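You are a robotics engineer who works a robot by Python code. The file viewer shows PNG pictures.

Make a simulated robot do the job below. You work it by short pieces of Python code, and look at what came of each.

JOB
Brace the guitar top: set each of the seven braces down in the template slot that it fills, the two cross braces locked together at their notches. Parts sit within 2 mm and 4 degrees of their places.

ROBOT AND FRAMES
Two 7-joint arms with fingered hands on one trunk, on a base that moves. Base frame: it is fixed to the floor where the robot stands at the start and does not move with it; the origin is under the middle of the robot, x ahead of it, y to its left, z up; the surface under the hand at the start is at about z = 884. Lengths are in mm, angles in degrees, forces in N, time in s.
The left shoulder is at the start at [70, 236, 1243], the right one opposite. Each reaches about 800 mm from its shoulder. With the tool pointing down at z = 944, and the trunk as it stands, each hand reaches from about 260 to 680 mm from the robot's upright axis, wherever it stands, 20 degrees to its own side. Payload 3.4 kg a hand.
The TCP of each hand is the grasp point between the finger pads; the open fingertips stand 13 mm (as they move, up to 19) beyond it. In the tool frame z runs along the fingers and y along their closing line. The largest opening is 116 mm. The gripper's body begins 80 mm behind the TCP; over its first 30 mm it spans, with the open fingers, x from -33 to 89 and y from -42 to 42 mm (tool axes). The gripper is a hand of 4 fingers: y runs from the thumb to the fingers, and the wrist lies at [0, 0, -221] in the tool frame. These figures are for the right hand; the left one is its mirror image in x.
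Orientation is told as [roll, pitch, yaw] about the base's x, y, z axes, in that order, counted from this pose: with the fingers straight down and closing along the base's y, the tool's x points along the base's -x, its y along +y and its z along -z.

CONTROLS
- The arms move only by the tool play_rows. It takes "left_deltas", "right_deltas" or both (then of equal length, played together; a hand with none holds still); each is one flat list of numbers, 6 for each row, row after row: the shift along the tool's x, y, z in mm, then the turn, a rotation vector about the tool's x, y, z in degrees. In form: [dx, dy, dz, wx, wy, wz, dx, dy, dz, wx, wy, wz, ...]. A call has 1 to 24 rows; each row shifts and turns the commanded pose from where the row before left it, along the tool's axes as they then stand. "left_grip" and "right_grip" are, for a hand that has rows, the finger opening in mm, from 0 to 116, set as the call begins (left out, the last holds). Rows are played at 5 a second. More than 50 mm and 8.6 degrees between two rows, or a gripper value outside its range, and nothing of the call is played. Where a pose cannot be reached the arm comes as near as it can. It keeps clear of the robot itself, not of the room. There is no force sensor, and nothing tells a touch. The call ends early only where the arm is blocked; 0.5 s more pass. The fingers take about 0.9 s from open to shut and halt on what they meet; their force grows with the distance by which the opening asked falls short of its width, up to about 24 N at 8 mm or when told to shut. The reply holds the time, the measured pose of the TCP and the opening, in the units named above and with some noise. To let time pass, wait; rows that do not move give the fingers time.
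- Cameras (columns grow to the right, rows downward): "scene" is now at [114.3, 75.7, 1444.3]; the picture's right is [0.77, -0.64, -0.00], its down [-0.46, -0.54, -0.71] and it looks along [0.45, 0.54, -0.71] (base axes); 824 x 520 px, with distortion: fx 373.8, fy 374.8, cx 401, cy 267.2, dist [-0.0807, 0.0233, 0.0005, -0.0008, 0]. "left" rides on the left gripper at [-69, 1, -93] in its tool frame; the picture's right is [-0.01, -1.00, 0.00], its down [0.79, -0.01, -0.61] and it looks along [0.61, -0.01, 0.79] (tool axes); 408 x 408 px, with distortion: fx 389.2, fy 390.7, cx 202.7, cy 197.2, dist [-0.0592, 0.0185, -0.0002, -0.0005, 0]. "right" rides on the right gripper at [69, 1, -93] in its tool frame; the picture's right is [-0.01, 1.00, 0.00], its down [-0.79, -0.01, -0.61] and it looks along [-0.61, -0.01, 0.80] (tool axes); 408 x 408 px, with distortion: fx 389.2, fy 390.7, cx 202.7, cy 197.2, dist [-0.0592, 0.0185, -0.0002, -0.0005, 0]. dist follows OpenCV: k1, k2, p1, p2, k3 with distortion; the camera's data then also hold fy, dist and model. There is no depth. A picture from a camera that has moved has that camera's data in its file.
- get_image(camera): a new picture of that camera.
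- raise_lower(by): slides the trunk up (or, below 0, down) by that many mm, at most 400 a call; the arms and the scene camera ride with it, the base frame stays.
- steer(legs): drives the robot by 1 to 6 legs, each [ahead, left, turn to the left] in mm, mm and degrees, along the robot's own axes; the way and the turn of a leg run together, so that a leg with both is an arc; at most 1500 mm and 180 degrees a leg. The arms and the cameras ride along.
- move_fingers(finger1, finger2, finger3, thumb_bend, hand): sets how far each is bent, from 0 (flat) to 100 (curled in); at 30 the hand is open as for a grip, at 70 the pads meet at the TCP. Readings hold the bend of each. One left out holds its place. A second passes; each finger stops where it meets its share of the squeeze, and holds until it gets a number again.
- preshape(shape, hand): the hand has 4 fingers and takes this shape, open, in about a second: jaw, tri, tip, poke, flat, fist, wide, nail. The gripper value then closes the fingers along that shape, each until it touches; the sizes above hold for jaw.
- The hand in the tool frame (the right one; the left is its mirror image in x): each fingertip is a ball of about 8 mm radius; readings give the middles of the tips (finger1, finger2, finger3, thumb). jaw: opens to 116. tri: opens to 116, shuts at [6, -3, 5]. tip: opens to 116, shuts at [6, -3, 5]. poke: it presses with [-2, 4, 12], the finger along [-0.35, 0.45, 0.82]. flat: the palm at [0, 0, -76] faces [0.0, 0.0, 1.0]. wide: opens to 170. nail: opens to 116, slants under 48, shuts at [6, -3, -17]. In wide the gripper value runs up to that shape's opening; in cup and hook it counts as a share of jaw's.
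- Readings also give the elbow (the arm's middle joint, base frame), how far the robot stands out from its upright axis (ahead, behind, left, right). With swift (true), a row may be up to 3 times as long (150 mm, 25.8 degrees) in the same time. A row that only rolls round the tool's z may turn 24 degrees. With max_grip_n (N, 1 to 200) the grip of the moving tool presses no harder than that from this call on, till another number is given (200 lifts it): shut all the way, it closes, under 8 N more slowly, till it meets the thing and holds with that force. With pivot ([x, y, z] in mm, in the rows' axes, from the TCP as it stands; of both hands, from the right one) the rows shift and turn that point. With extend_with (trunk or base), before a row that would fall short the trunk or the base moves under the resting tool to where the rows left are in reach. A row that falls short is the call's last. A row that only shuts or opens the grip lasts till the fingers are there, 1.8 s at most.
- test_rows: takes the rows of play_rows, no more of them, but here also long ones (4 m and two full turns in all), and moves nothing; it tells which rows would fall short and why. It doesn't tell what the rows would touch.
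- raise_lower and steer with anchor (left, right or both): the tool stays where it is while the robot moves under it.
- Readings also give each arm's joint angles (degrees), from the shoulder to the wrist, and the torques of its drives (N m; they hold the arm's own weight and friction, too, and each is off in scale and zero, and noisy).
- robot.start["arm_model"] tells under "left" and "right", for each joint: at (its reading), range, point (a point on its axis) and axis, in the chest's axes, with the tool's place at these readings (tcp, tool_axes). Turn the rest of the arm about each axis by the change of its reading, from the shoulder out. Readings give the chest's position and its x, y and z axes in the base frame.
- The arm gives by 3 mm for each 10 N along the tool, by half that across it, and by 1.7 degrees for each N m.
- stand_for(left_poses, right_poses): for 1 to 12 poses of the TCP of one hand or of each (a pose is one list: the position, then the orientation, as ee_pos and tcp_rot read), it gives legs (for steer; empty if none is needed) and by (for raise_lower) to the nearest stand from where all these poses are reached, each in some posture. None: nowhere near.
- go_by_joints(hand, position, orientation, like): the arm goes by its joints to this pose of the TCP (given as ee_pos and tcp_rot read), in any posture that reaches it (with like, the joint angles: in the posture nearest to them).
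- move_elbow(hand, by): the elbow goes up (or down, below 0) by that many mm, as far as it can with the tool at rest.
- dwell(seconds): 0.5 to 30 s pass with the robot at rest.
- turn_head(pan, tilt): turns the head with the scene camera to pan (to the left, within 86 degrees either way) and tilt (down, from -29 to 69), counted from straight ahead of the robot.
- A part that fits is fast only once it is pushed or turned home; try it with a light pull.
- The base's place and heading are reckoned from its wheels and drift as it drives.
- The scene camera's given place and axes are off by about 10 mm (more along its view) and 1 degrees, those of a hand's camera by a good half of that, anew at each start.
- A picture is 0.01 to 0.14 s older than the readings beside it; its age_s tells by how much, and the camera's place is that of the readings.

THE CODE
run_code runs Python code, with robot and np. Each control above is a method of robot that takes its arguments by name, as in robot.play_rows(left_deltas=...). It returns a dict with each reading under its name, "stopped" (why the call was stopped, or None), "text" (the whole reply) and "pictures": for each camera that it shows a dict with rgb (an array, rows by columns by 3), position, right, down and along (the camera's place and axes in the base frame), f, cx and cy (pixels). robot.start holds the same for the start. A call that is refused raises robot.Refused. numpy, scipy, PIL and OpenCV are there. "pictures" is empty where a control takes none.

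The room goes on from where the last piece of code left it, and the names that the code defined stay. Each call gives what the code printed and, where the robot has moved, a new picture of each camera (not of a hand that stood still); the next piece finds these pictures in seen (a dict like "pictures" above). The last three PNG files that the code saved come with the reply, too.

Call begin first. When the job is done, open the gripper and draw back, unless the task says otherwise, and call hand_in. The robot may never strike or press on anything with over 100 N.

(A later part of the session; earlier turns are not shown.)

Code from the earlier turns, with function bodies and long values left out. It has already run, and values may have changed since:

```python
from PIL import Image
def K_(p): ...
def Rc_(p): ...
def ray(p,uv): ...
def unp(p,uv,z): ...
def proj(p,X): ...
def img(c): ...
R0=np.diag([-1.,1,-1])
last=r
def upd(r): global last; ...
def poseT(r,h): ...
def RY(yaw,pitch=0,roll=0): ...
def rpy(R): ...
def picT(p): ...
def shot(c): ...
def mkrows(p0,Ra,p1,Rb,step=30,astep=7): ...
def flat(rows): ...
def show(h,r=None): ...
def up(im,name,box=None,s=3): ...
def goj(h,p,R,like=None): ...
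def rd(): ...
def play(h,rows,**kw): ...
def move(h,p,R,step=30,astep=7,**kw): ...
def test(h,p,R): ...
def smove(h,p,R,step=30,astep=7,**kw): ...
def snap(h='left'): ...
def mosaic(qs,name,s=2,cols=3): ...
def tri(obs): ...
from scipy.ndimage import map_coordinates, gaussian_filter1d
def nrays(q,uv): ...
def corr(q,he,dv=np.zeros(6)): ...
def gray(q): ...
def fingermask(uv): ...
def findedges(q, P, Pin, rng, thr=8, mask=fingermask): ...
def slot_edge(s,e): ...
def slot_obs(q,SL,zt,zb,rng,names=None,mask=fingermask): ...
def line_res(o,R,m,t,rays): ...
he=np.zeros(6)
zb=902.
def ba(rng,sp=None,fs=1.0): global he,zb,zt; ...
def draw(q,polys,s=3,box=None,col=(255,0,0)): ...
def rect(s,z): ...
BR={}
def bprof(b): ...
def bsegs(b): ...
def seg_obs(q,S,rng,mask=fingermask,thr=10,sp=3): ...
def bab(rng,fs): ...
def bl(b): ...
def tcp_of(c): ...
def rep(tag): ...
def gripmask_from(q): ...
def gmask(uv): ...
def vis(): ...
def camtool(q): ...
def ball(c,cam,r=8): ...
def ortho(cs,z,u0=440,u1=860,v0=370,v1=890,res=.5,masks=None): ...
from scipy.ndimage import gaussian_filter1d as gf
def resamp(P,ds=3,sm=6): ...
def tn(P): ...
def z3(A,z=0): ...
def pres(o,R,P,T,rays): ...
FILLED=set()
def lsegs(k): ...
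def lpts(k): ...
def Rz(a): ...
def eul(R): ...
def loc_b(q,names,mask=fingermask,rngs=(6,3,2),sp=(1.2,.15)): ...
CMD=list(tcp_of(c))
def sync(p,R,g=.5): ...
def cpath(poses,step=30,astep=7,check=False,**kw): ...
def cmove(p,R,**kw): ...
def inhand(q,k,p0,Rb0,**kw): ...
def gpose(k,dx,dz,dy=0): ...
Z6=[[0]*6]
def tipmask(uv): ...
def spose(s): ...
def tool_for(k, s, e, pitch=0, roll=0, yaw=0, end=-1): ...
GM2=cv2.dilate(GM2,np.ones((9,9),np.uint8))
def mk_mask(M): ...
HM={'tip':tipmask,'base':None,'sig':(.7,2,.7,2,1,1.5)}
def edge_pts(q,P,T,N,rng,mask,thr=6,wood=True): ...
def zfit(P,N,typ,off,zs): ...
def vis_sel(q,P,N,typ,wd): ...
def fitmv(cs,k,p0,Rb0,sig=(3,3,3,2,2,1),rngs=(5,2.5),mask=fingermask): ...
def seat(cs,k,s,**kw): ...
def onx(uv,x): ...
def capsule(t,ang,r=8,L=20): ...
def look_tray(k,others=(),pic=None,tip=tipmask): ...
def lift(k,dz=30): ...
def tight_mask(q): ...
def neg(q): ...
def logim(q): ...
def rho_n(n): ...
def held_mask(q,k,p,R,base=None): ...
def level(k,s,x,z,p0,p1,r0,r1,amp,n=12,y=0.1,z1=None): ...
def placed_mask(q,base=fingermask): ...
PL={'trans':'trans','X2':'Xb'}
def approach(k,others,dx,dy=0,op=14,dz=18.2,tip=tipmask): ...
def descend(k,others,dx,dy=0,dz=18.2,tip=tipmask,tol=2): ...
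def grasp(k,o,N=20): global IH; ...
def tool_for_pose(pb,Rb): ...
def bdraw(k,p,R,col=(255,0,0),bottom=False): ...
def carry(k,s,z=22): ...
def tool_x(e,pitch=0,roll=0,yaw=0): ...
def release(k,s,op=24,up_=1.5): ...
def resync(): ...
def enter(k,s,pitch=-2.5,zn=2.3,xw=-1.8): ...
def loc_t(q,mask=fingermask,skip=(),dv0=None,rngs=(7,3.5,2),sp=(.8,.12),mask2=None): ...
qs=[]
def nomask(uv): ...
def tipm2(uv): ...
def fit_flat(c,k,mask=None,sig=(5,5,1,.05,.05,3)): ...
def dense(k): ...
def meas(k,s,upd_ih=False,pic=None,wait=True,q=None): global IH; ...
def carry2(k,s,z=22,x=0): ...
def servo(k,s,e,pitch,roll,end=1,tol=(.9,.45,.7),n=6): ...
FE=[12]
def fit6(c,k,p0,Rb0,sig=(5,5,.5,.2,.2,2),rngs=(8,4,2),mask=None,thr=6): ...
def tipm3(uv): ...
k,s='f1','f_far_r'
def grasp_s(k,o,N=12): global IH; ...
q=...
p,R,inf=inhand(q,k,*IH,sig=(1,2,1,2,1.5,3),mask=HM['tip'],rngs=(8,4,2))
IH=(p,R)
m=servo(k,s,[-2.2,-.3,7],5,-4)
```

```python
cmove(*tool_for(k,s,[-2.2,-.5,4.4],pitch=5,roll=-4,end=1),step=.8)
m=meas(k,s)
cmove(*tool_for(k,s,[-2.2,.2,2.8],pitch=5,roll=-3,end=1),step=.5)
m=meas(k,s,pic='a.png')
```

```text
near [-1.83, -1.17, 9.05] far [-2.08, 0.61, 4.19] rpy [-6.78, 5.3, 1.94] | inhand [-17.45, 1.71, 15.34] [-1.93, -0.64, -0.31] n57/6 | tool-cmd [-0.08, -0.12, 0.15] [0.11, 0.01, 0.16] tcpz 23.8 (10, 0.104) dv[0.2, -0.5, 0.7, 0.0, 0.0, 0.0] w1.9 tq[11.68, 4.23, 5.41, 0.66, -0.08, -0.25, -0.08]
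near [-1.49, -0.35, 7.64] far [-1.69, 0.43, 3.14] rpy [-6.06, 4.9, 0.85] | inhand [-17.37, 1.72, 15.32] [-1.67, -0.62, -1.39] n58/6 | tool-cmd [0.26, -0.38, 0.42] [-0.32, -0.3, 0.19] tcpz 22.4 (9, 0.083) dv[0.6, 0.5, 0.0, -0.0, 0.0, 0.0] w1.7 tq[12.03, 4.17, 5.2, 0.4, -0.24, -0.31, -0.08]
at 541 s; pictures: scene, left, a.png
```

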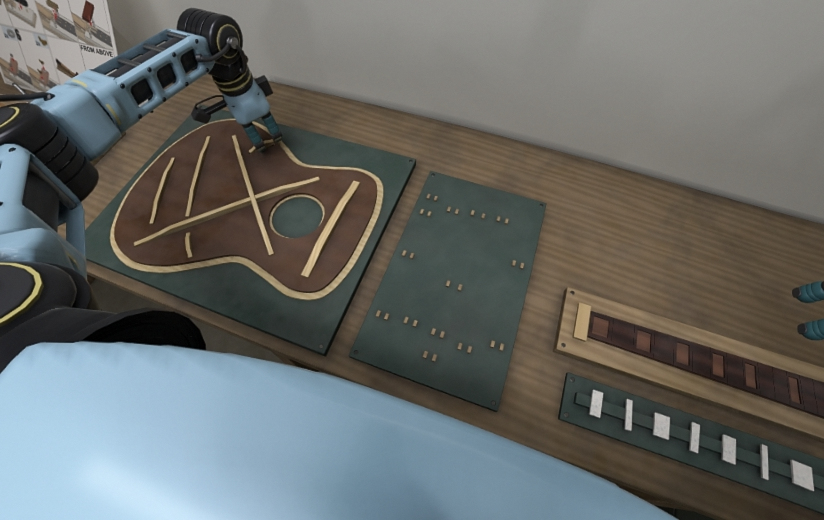

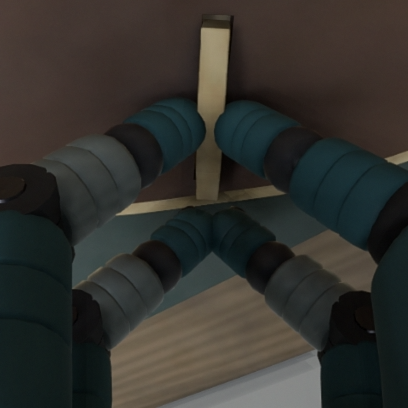

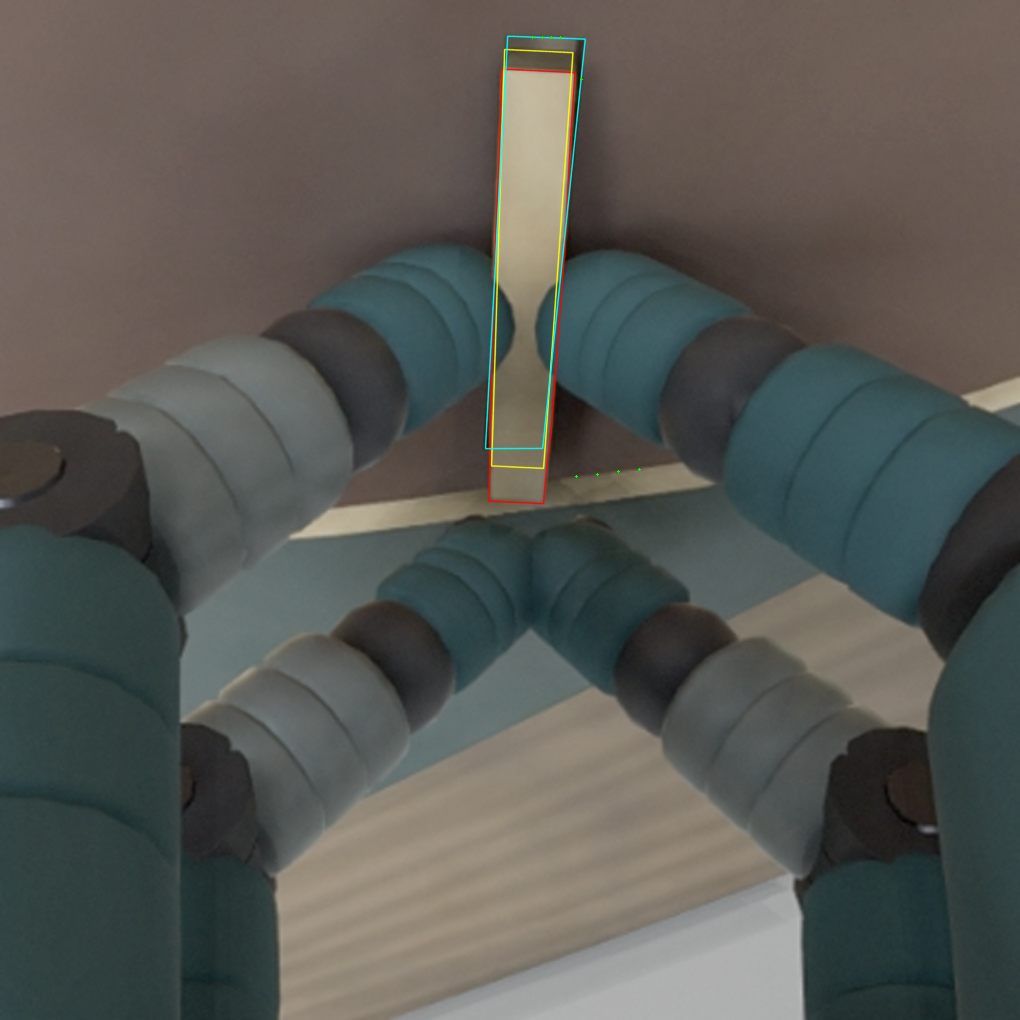

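```python
IH=m['ih']
cmove(*tool_for(k,s,[.5,.1,2.4],pitch=4.5,roll=-2,end=1),step=.6,astep=.8)
m=meas(k,s,True)
cmove(*tool_for(k,s,[.8,.1,2.8],pitch=2.3,roll=-1,end=1),step=.5,astep=.7)
m=meas(k,s,False,'a.png')
```

```text
near [0.63, 0.34, 6.81] far [0.43, 0.7, 2.31] rpy [-1.32, 4.9, 0.4] | inhand [-17.1, 1.71, 15.39] [-0.95, -0.21, -1.04] n57/6 | tool-cmd [0.23, 0.43, 0.14] [-0.06, -0.01, 0.06] tcpz 21.4 (1, 0.017) dv[-0.0, -0.3, 0.0, 0.0, -0.0, -0.0] w1.6 tq[12.0, 5.25, 4.67, 0.26, -0.47, -0.31, -0.07]
near [2.34, 0.21, 4.07] far [2.29, 0.47, 1.78] rpy [-0.38, 2.49, 0.28] | inhand [-17.23, 1.74, 15.47] [-0.49, 0.28, -0.8] n58/6 | tool-cmd [1.28, 0.15, -0.94] [0.15, -0.3, 0.03] tcpz 19.0 (0, 0) dv[0.0, 0.0, 0.0, 0.0, 0.0, 0.0] w1.6 tq[13.01, 4.09, 4.86, 0.78, -0.23, -0.46, -0.06]
at 545 s; pictures: scene, left, a.png
```

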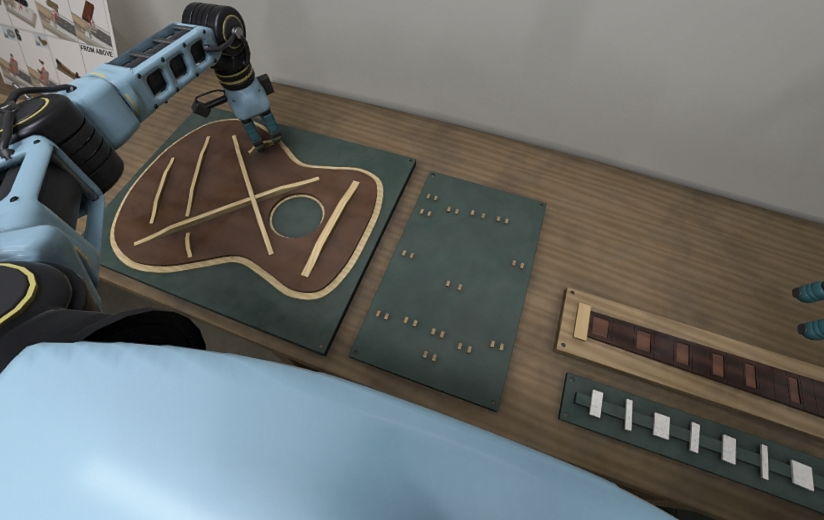

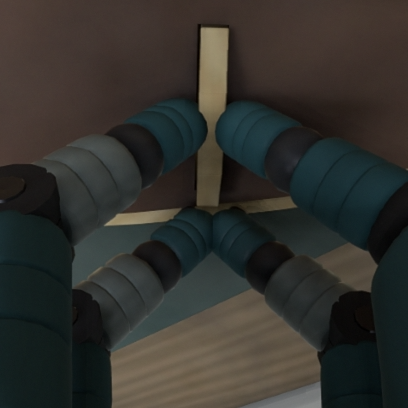

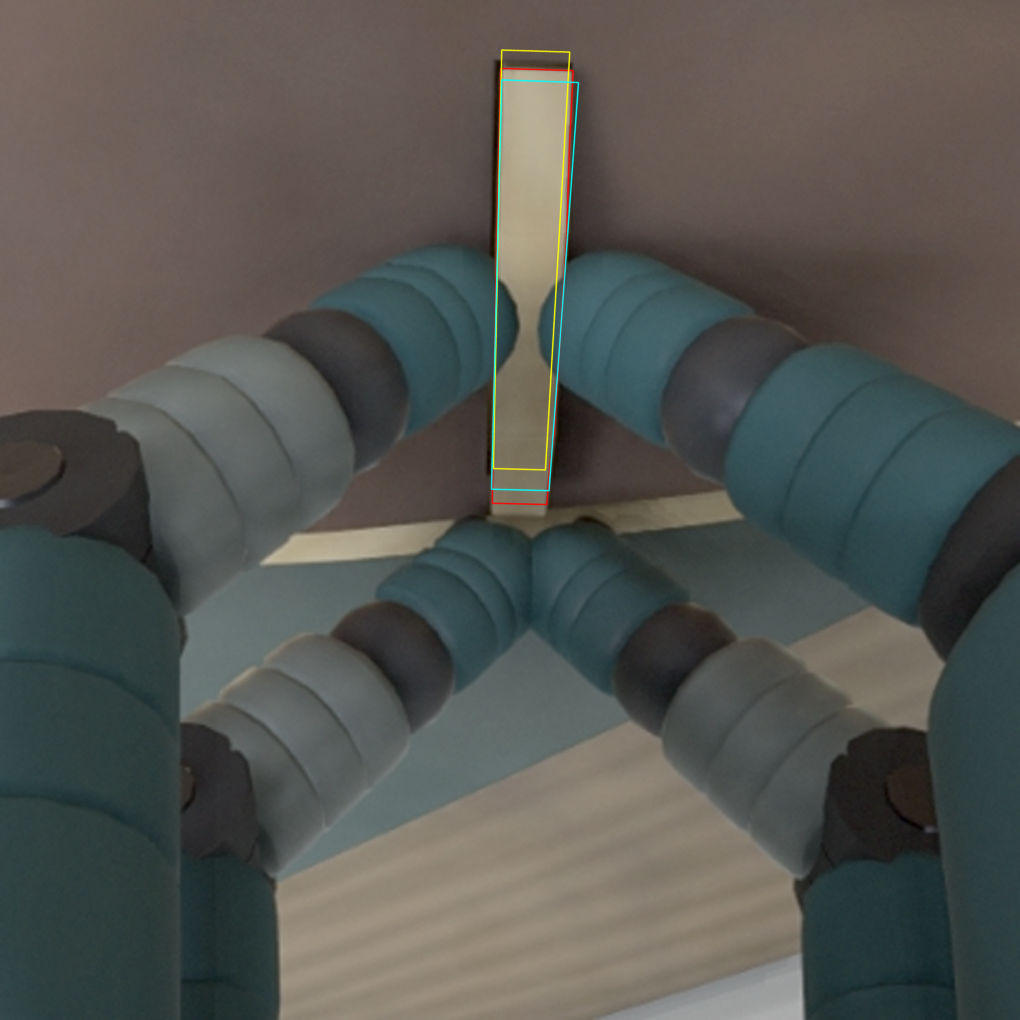

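```python
cmove(*tool_for(k,s,[.6,.1,4.2],pitch=-1,roll=0,end=1),step=.5,astep=.6)
rd(); q1=shot('left')
play('left',Z6*5,left_grip=24)
rd(); q2=shot('left')
mosaic([np.clip(255*(x['rgb'][0:240,120:320]/255.)**.65,0,255).astype(np.uint8) for x in(q1,q2)],'a.png',4,2)
```

```text
at 550 s; pictures: scene, left, a.png
```

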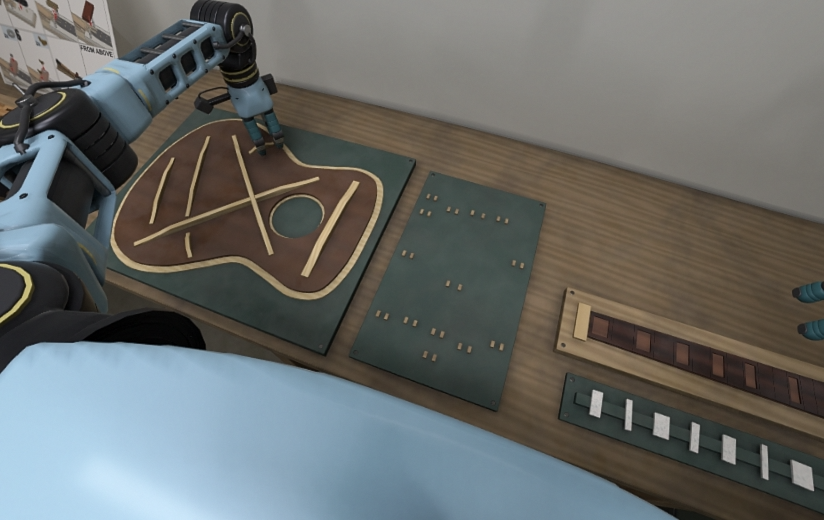

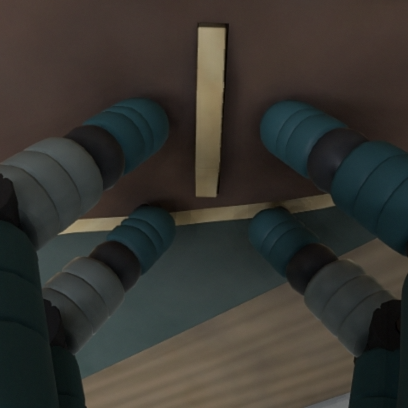

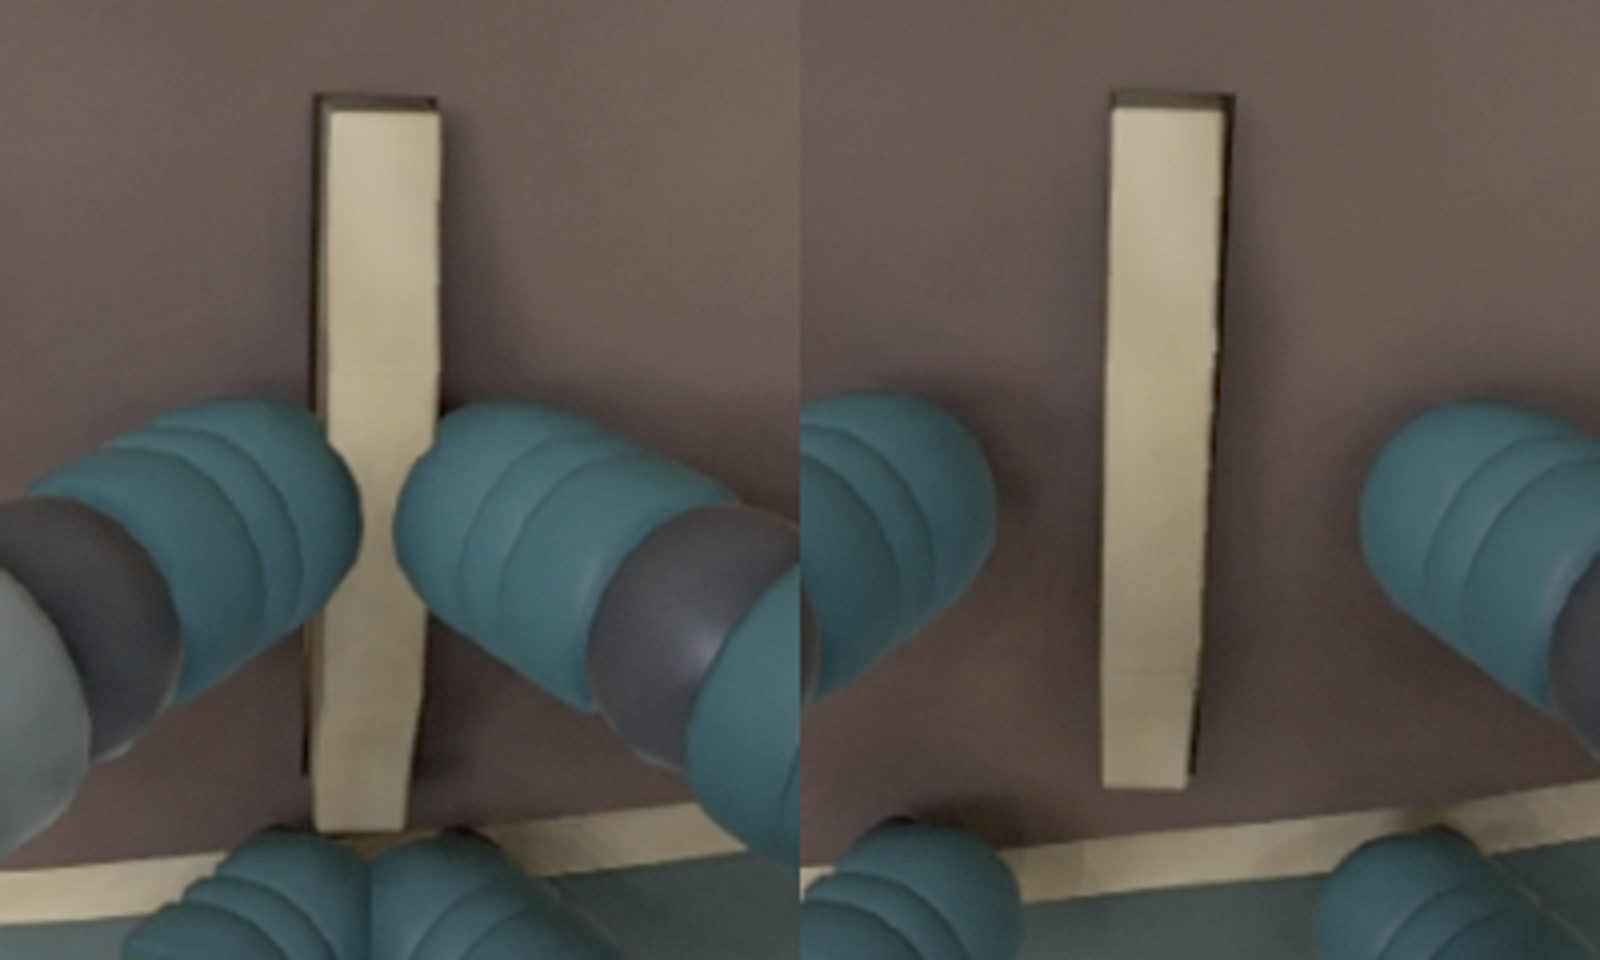

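```python
FILLED.add('f_far'); PL['f1']='f_far'
cmove(CMD[0]+[0,0,30],CMD[1],step=6)
cmove(CMD[0]+[-20,0,55],RY(139),step=15); resync()
play('left',Z6*4,left_grip=116,max_grip_n=200)
F=[]
for p,R in [([740,690,1010],RY(140)),([770,690,1010],RY(50)),([730,690,1030],RY(0,-35)),([740,560,1030],RY(0,-35)),([730,500,1015],RY(-45)),([650,600,1015],RY(-45)),([590,690,1015],RY(-50)),([570,730,1030],RY(0,-30)),([560,700,1015],RY(45)),([640,600,1020],RY(45)),([620,540,1020],RY(100)),([720,560,1020],RY(100)),([650,760,1020],RY(110))]:
    try:
        cmove(p,R,check=True); F.append(snap())
    except Exception as e: print(p,str(e)[:150])
mosaic(F,'a.png',1.05,4)
```

```text
resync [-0.1 -1.5 -1.2] [0.29, -0.02, 0.1]
at 588 s; pictures: scene, left, a.png
```

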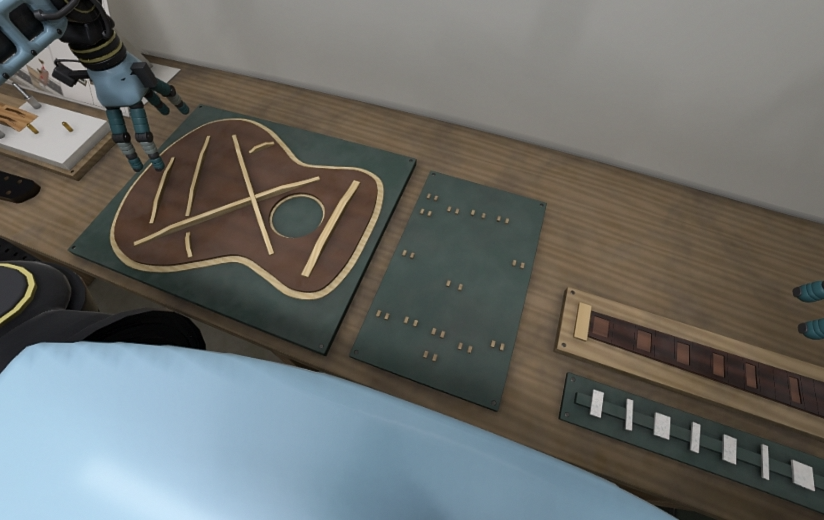

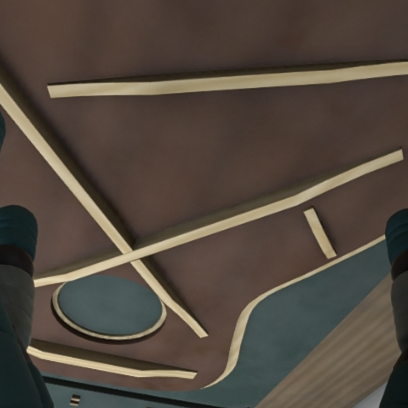

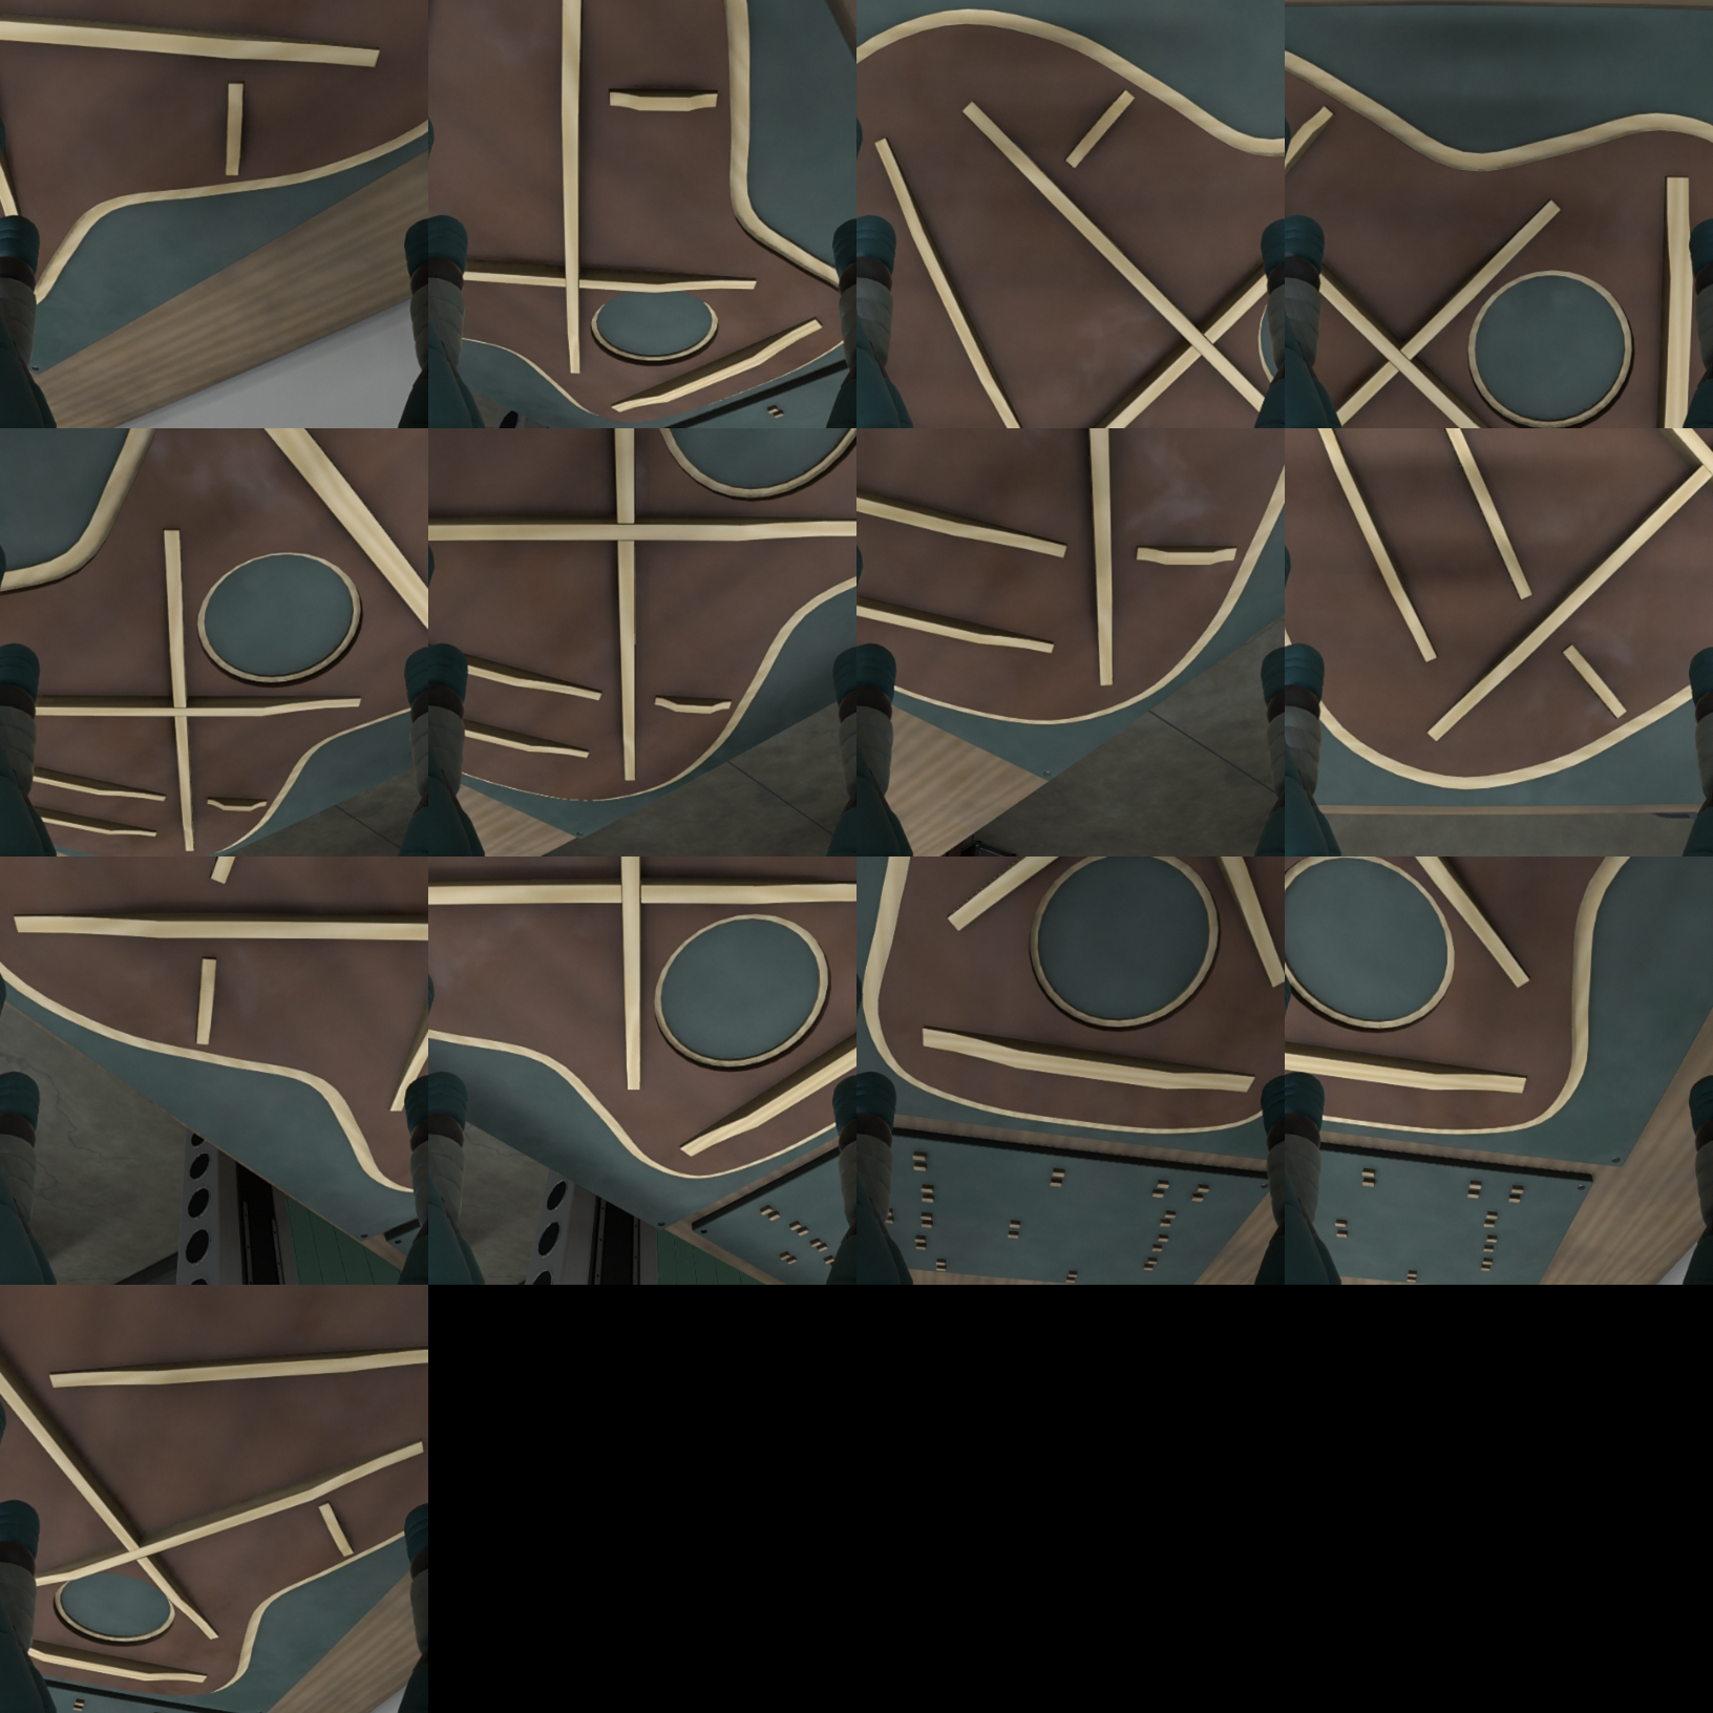

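```python
cs=[loc_t(x,placed_mask(x)) for x in F+qs]
cs=[c for c in cs if c['fit'][0]>60]; print(len(cs),[c['fit'][0] for c in cs])
for k_,s_ in PL.items():
    ps,Rs=spose(s_); p,R,inf=fitmv(cs,k_,ps,Rs,sig=(3,3,3,3,4,3),rngs=(7,4,2.5)); L=BR[k_][3]
    pb=Rs.T@(p-ps); Rb=Rs.T@R; f2=lambda a:np.round(a,2).tolist()
    print(k_,'centre',f2(pb),'end heights',f2([(pb+Rb@[e*L/2,0,0])[2] for e in(-1,1)]),'rpy',f2(eul(Rb)),inf)
up(np.clip(255*(F[5]['rgb']/255.)**.8,0,255).astype(np.uint8),'a.png',(120,40,260,160),7)
```

```text
14 [179, 188, 180, 300, 264, 178, 128, 164, 226, 276, 314, 239, 124, 97]
trans centre [-0.25, -0.09, 0.36] end heights [0.46, 0.26] rpy [-0.96, 0.05, 0.03] (1195, 0.112)
X2 centre [0.54, -0.04, 0.75] end heights [1.27, 0.23] rpy [-0.09, 0.17, -0.08] (2417, 0.191)
X1 centre [-0.15, -0.17, 0.51] end heights [0.35, 0.67] rpy [0.02, -0.06, 0.01] (2022, 0.152)
tone_l centre [-0.38, -0.06, 0.52] end heights [0.81, 0.22] rpy [0.25, 0.17, -0.11] (954, 0.217)
tone_s centre [-0.59, 0.09, 0.68] end heights [0.68, 0.68] rpy [0.41, -0.0, 0.02] (568, 0.102)
f2 centre [0.13, 0.03, 0.45] end heights [0.26, 0.64] rpy [0.6, -0.41, 0.0] (596, 0.17)
f1 centre [0.13, -0.35, 0.05] end heights [0.31, -0.21] rpy [0.54, 0.57, -0.05] (539, 0.117)
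at 588 s; pictures: a.png
```

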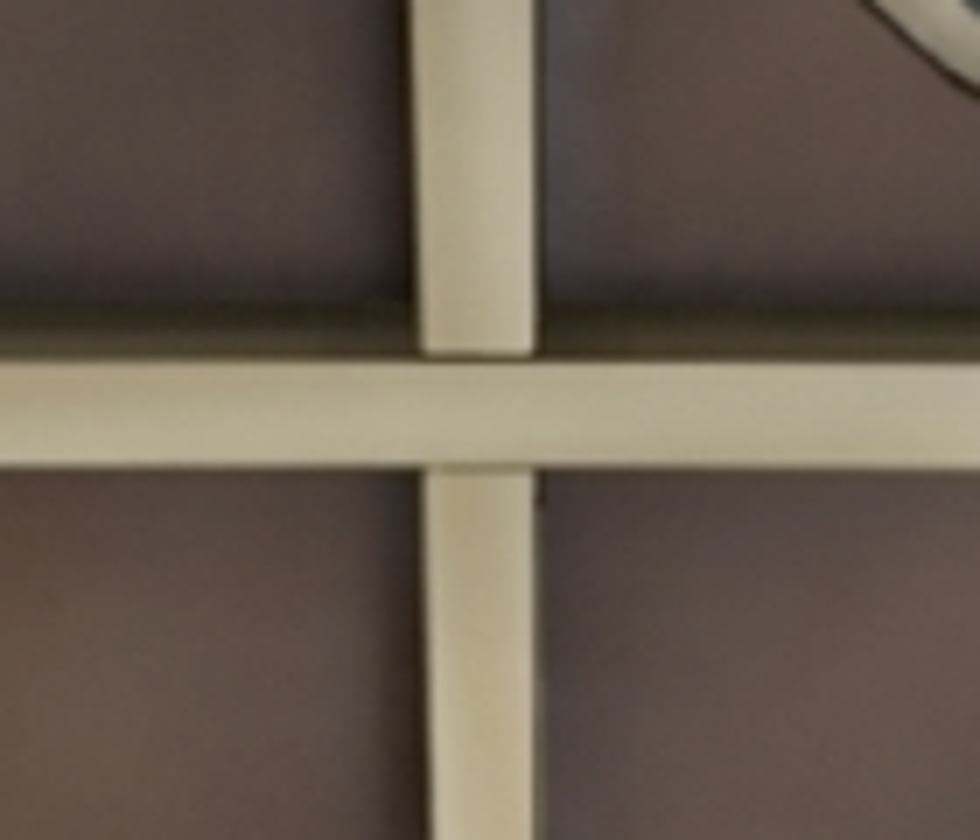

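```python
ps,Rs=spose('Xa'); XP=ps+Rs@[-32.5,0,0]
cmove(XP+[0,0,95],RY(45.1),check=True); play('left',Z6*6,left_grip=0,max_grip_n=10); resync()
def lookX():
    rd(); q=shot('left'); hm=mk_mask(GM2); c=loc_t(q,mask=placed_mask(q,hm),mask2=hm); pt,Rt=tcp_of(c)
    print('tool rel crossing',Rs.T@(pt-XP),rpy(Rs.T@Rt),c['fit'],last['left_joint torques']); return pt,Rt
cmove(XP+[0,0,45],RY(45.1),step=10); sync(*lookX(),.7)
cmove(XP+[0,0,33],RY(45.1),step=4); sync(*lookX(),.5)
cmove(XP+[0,0,28.5],RY(45.1),step=1.5); lookX()
cmove(XP+[0,0,25.5],RY(45.1),step=1); lookX()
qp=shot('left'); up(qp['rgb'],'a.png',None,2)
cmove(XP+[0,0,36],RY(45.1),step=2); lookX()
```

```text
resync [ 0.9  1.3 -0.1] [0.12, 0.06, -0.01]
tool rel crossing [-1.5  0.3 45.2] [-0.   0.3 -0.1] (142, 0.104) [7.45, 5.42, 6.07, 0.06, -0.03, -0.13, -0.04]
tool rel crossing [-0.4  0.1 33.4] [-0.2  0.4 -0. ] (145, 0.12) [7.98, 5.43, 5.91, 0.37, -0.01, -0.14, -0.08]
tool rel crossing [-0.4  0.1 29. ] [ 0.  -0.2 -0.1] (125, 0.136) [7.14, 5.83, 5.03, 0.16, -0.02, 0.03, -0.04]
tool rel crossing [-0.1 -0.5 28.3] [-0.1 -0.4 -0.1] (120, 0.116) [5.5, 4.89, 3.51, -0.35, -0.17, -0.04, -0.05]
tool rel crossing [ 0.2  0.1 36.7] [ 0.2 -0.2 -0.1] (148, 0.15) [7.69, 4.77, 5.81, 0.26, -0.01, -0.1, -0.05]
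at 605 s; pictures: scene, left, a.png
```

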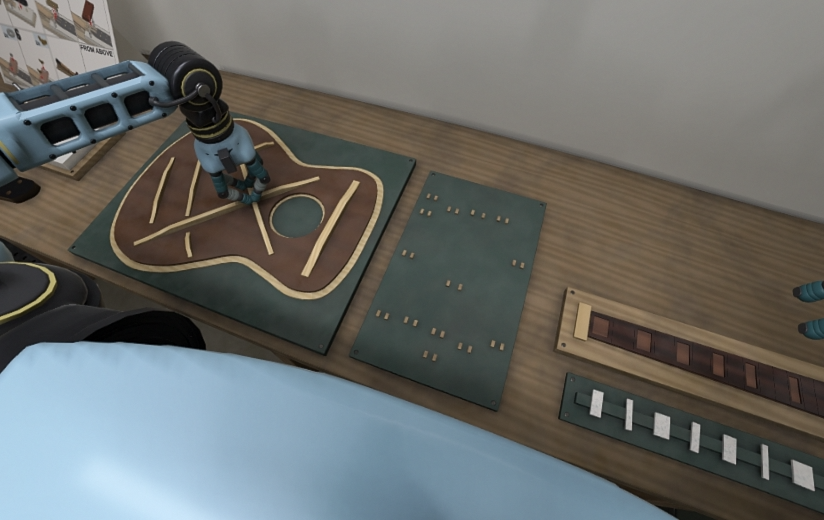

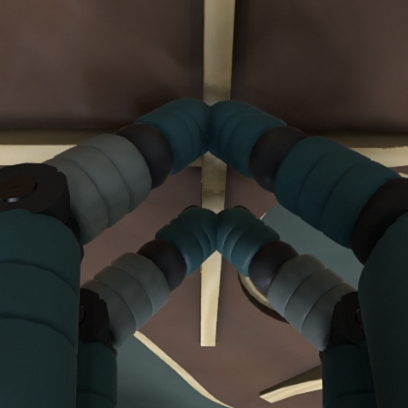

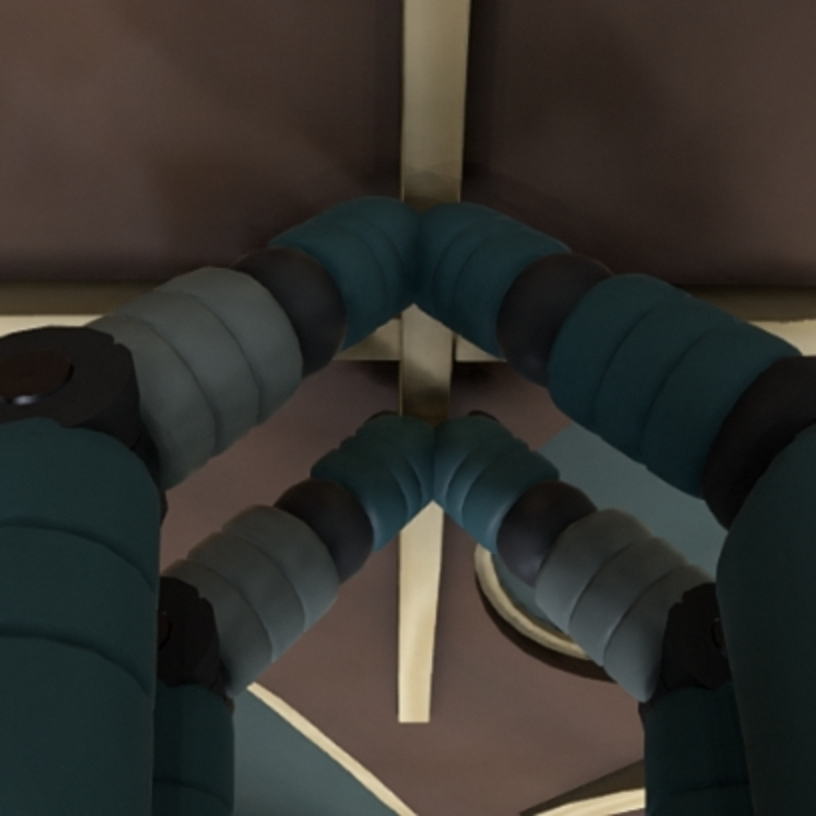

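```python
cmove(XP+[0,0,100],RY(45.1),step=12); play('left',Z6*5,left_grip=116,max_grip_n=200)
G=[]
for p,R in [([770,690,1010],RY(50)),([730,690,1030],RY(0,-35)),([730,500,1015],RY(-45)),([650,600,1015],RY(-45)),([570,730,1030],RY(0,-30)),([560,700,1015],RY(45)),([640,600,1020],RY(45)),([650,760,1020],RY(100))]:
    cmove(p,R,check=True); G.append(snap())
cmove([560,720,1150],RY(0),check=True)
cs=[loc_t(x,placed_mask(x)) for x in G]
for k_,s_ in PL.items():
    ps,Rs=spose(s_); p,R,inf=fitmv(cs,k_,ps,Rs,sig=(3,3,3,3,4,3),rngs=(7,4,2.5)); L=BR[k_][3]
    pb=Rs.T@(p-ps); Rb=Rs.T@R; f2=lambda a:np.round(a,2).tolist()
    print(k_,'centre',f2(pb),'end heights',f2([(pb+Rb@[e*L/2,0,0])[2] for e in(-1,1)]),'rpy',f2(eul(Rb)),inf)
upd(robot.turn_head(pan=58,tilt=42)); Image.fromarray(shot('scene')['rgb']).save('b.png')
upd(robot.turn_head(pan=20,tilt=60)); rd(); q=shot('scene'); up(q['rgb'],'a.png',(50,90,570,440),3); show('left'); show('right')
```

```text
trans centre [-0.13, -0.14, 0.38] end heights [0.33, 0.42] rpy [-1.17, -0.02, 0.07] (646, 0.086)
X2 centre [0.59, -0.12, 0.79] end heights [1.38, 0.19] rpy [-0.53, 0.2, -0.08] (1697, 0.19)
X1 centre [-0.53, -0.01, 0.43] end heights [0.25, 0.61] rpy [-0.26, -0.07, 0.03] (1436, 0.186)
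tone_l centre [-0.38, -0.09, 0.36] end heights [0.64, 0.08] rpy [0.42, 0.15, -0.05] (662, 0.144)
tone_s centre [-0.62, 0.11, 0.69] end heights [0.59, 0.79] rpy [0.71, -0.07, 0.01] (330, 0.114)
f2 centre [0.19, -0.29, 0.5] end heights [0.38, 0.62] rpy [0.76, -0.26, -0.01] (488, 0.141)
f1 centre [-0.05, -0.17, 0.51] end heights [0.6, 0.41] rpy [0.88, 0.21, 0.06] (360, 0.145)
left p [ 557.5  719.6 1149.7] rpy [0.0, -0.4, -0.2] w 116.1 J [68.2, 104.6, -48.8, 103.1, -79.8, 107.8, -88.1]
right p [ 575.6 -155.7 1149.3] rpy [0.1, -0.1, 0.0] w 115.9 J [118.3, 87.8, -92.1, 124.0, -73.7, 110.6, 129.2]
at 636 s; pictures: scene, left, b.png, a.png
```

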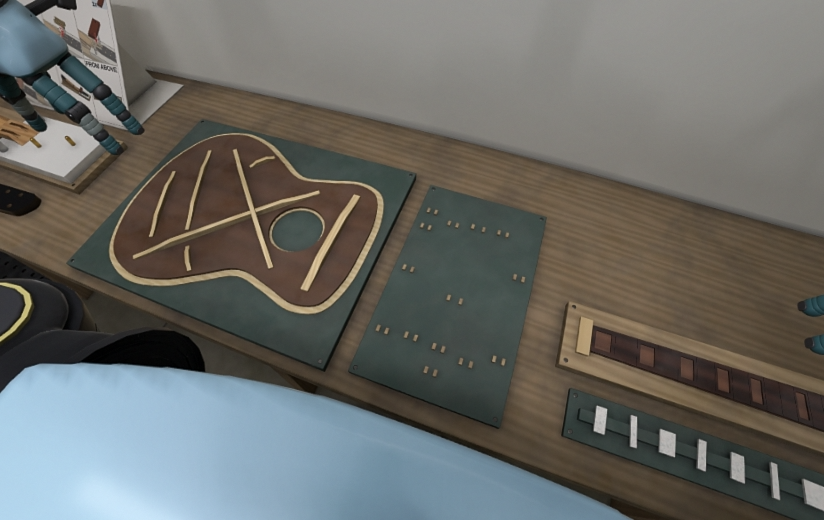

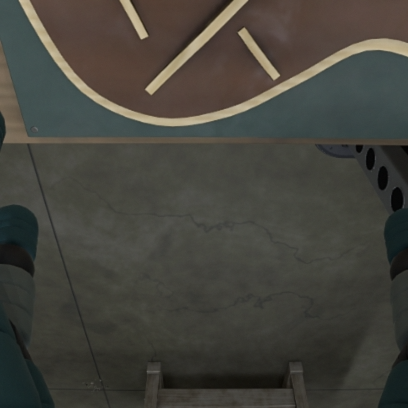

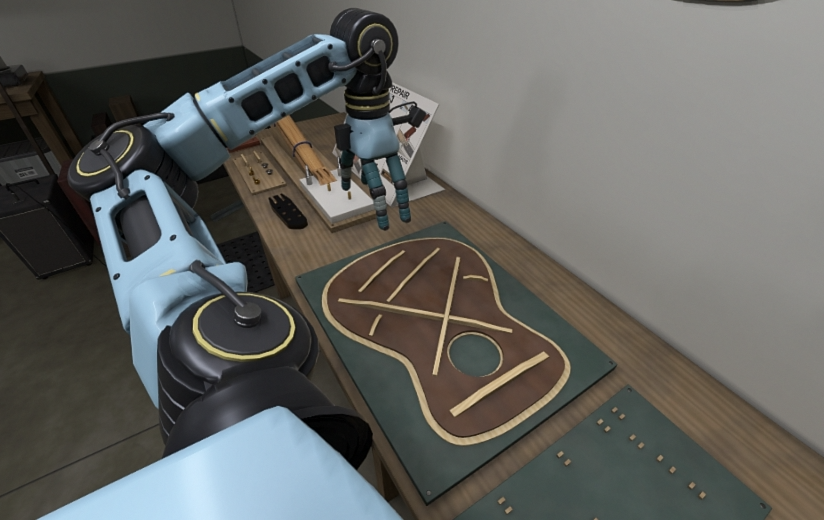

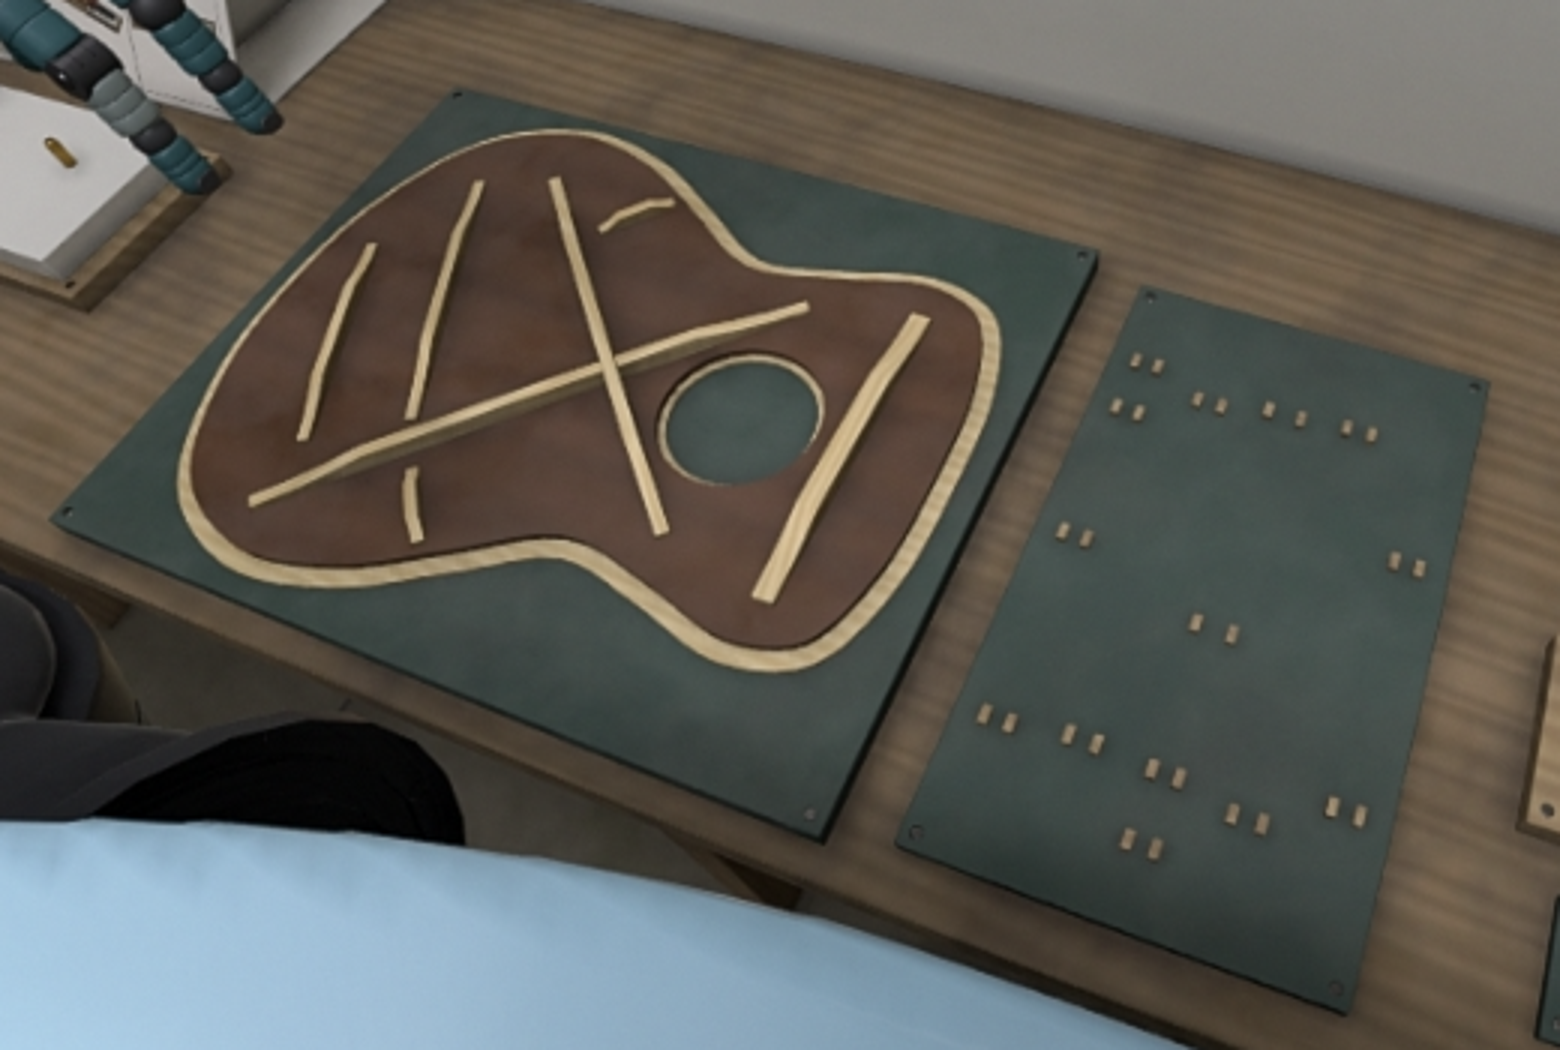

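```python
ps,Rs=spose('Xb'); L=BR['X2'][3]; crops=[]
for e in(-1,1):
    Eend=ps+Rs@[e*(L/2-15),0,0]
    p=Eend+Rs@[0,55,0]; p[2]=zb+62
    cmove([p[0],p[1],1020],RY(45.1),check=True); cmove(p,RY(45.1),step=15); q=snap(); cmove([p[0],p[1],1020],RY(45.1),step=20)
    c=corr(q,he); uv=proj(c,Eend+[0,0,6])[0]; x0,y0=uv.astype(int)
    crops.append(np.clip(255*(q['rgb'][y0-25:y0+25,x0-50:x0+50]/255.)**.6,0,255).astype(np.uint8))
    # dark band (rim to top edge) 3-8 mm from the end
    out=[]
    for d in(3,5,7):
        P=ps+Rs@[e*(L/2-d),4,7.2]; u,v=proj(c,P)[0]; ys=np.arange(v-12,v+6,.25)
        pr=sum(map_coordinates(gray(q),[ys,np.full(len(ys),u+o_)],order=1) for o_ in(-1,0,1))/3; g=gf(pr,2,order=1)
        j=g.argmax(); i=g[:j].argmin(); exp=v-proj(c,ps+Rs@[e*(L/2-d),4.4,5.2])[0][1]
        out.append((round(ys[j]-ys[i],2),round(exp,2)))
    print('end',e,'band px measured/expected',out,'px per mm',round(float(proj(c,P+[0,0,1])[0][1]-v),2))
cmove([560,720,1150],RY(0),check=True)
mosaic(crops,'a.png',8,2); show('left')
```

```text
end -1 band px measured/expected [(np.float64(3.25), np.float64(3.25)), (np.float64(3.5), np.float64(3.25)), (np.float64(3.75), np.float64(3.25))] px per mm 1.32
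end 1 band px measured/expected [(np.float64(4.75), np.float64(3.23)), (np.float64(4.75), np.float64(3.23)), (np.float64(5.0), np.float64(3.23))] px per mm 1.3
left p [ 557.8  718.6 1152.8] rpy [-0.1, -0.6, -0.4] w 116.1 J [74.0, 104.2, -54.0, 103.9, -80.7, 108.1, -88.0]
at 651 s; pictures: scene, a.png
```

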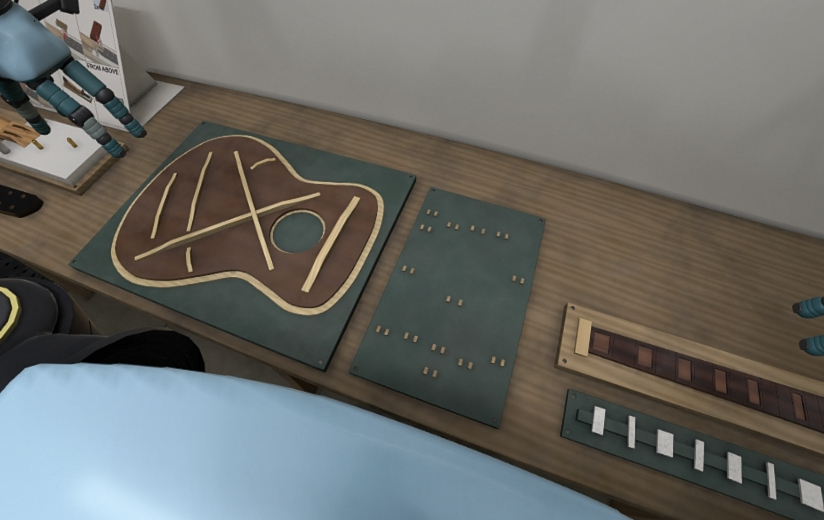

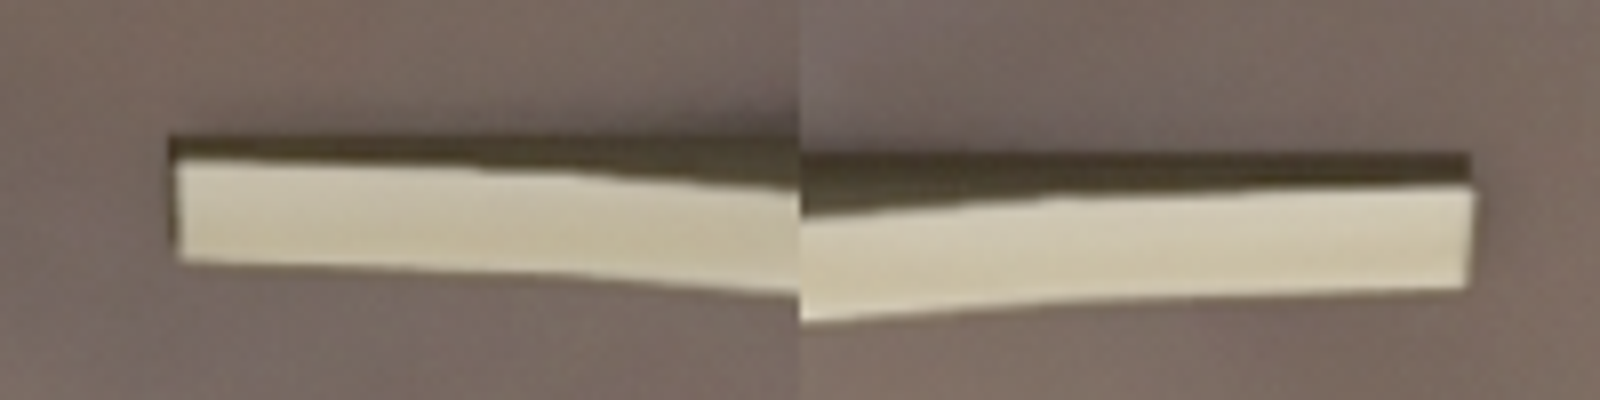

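Request:
hand_in()

```text
Handed in.
```

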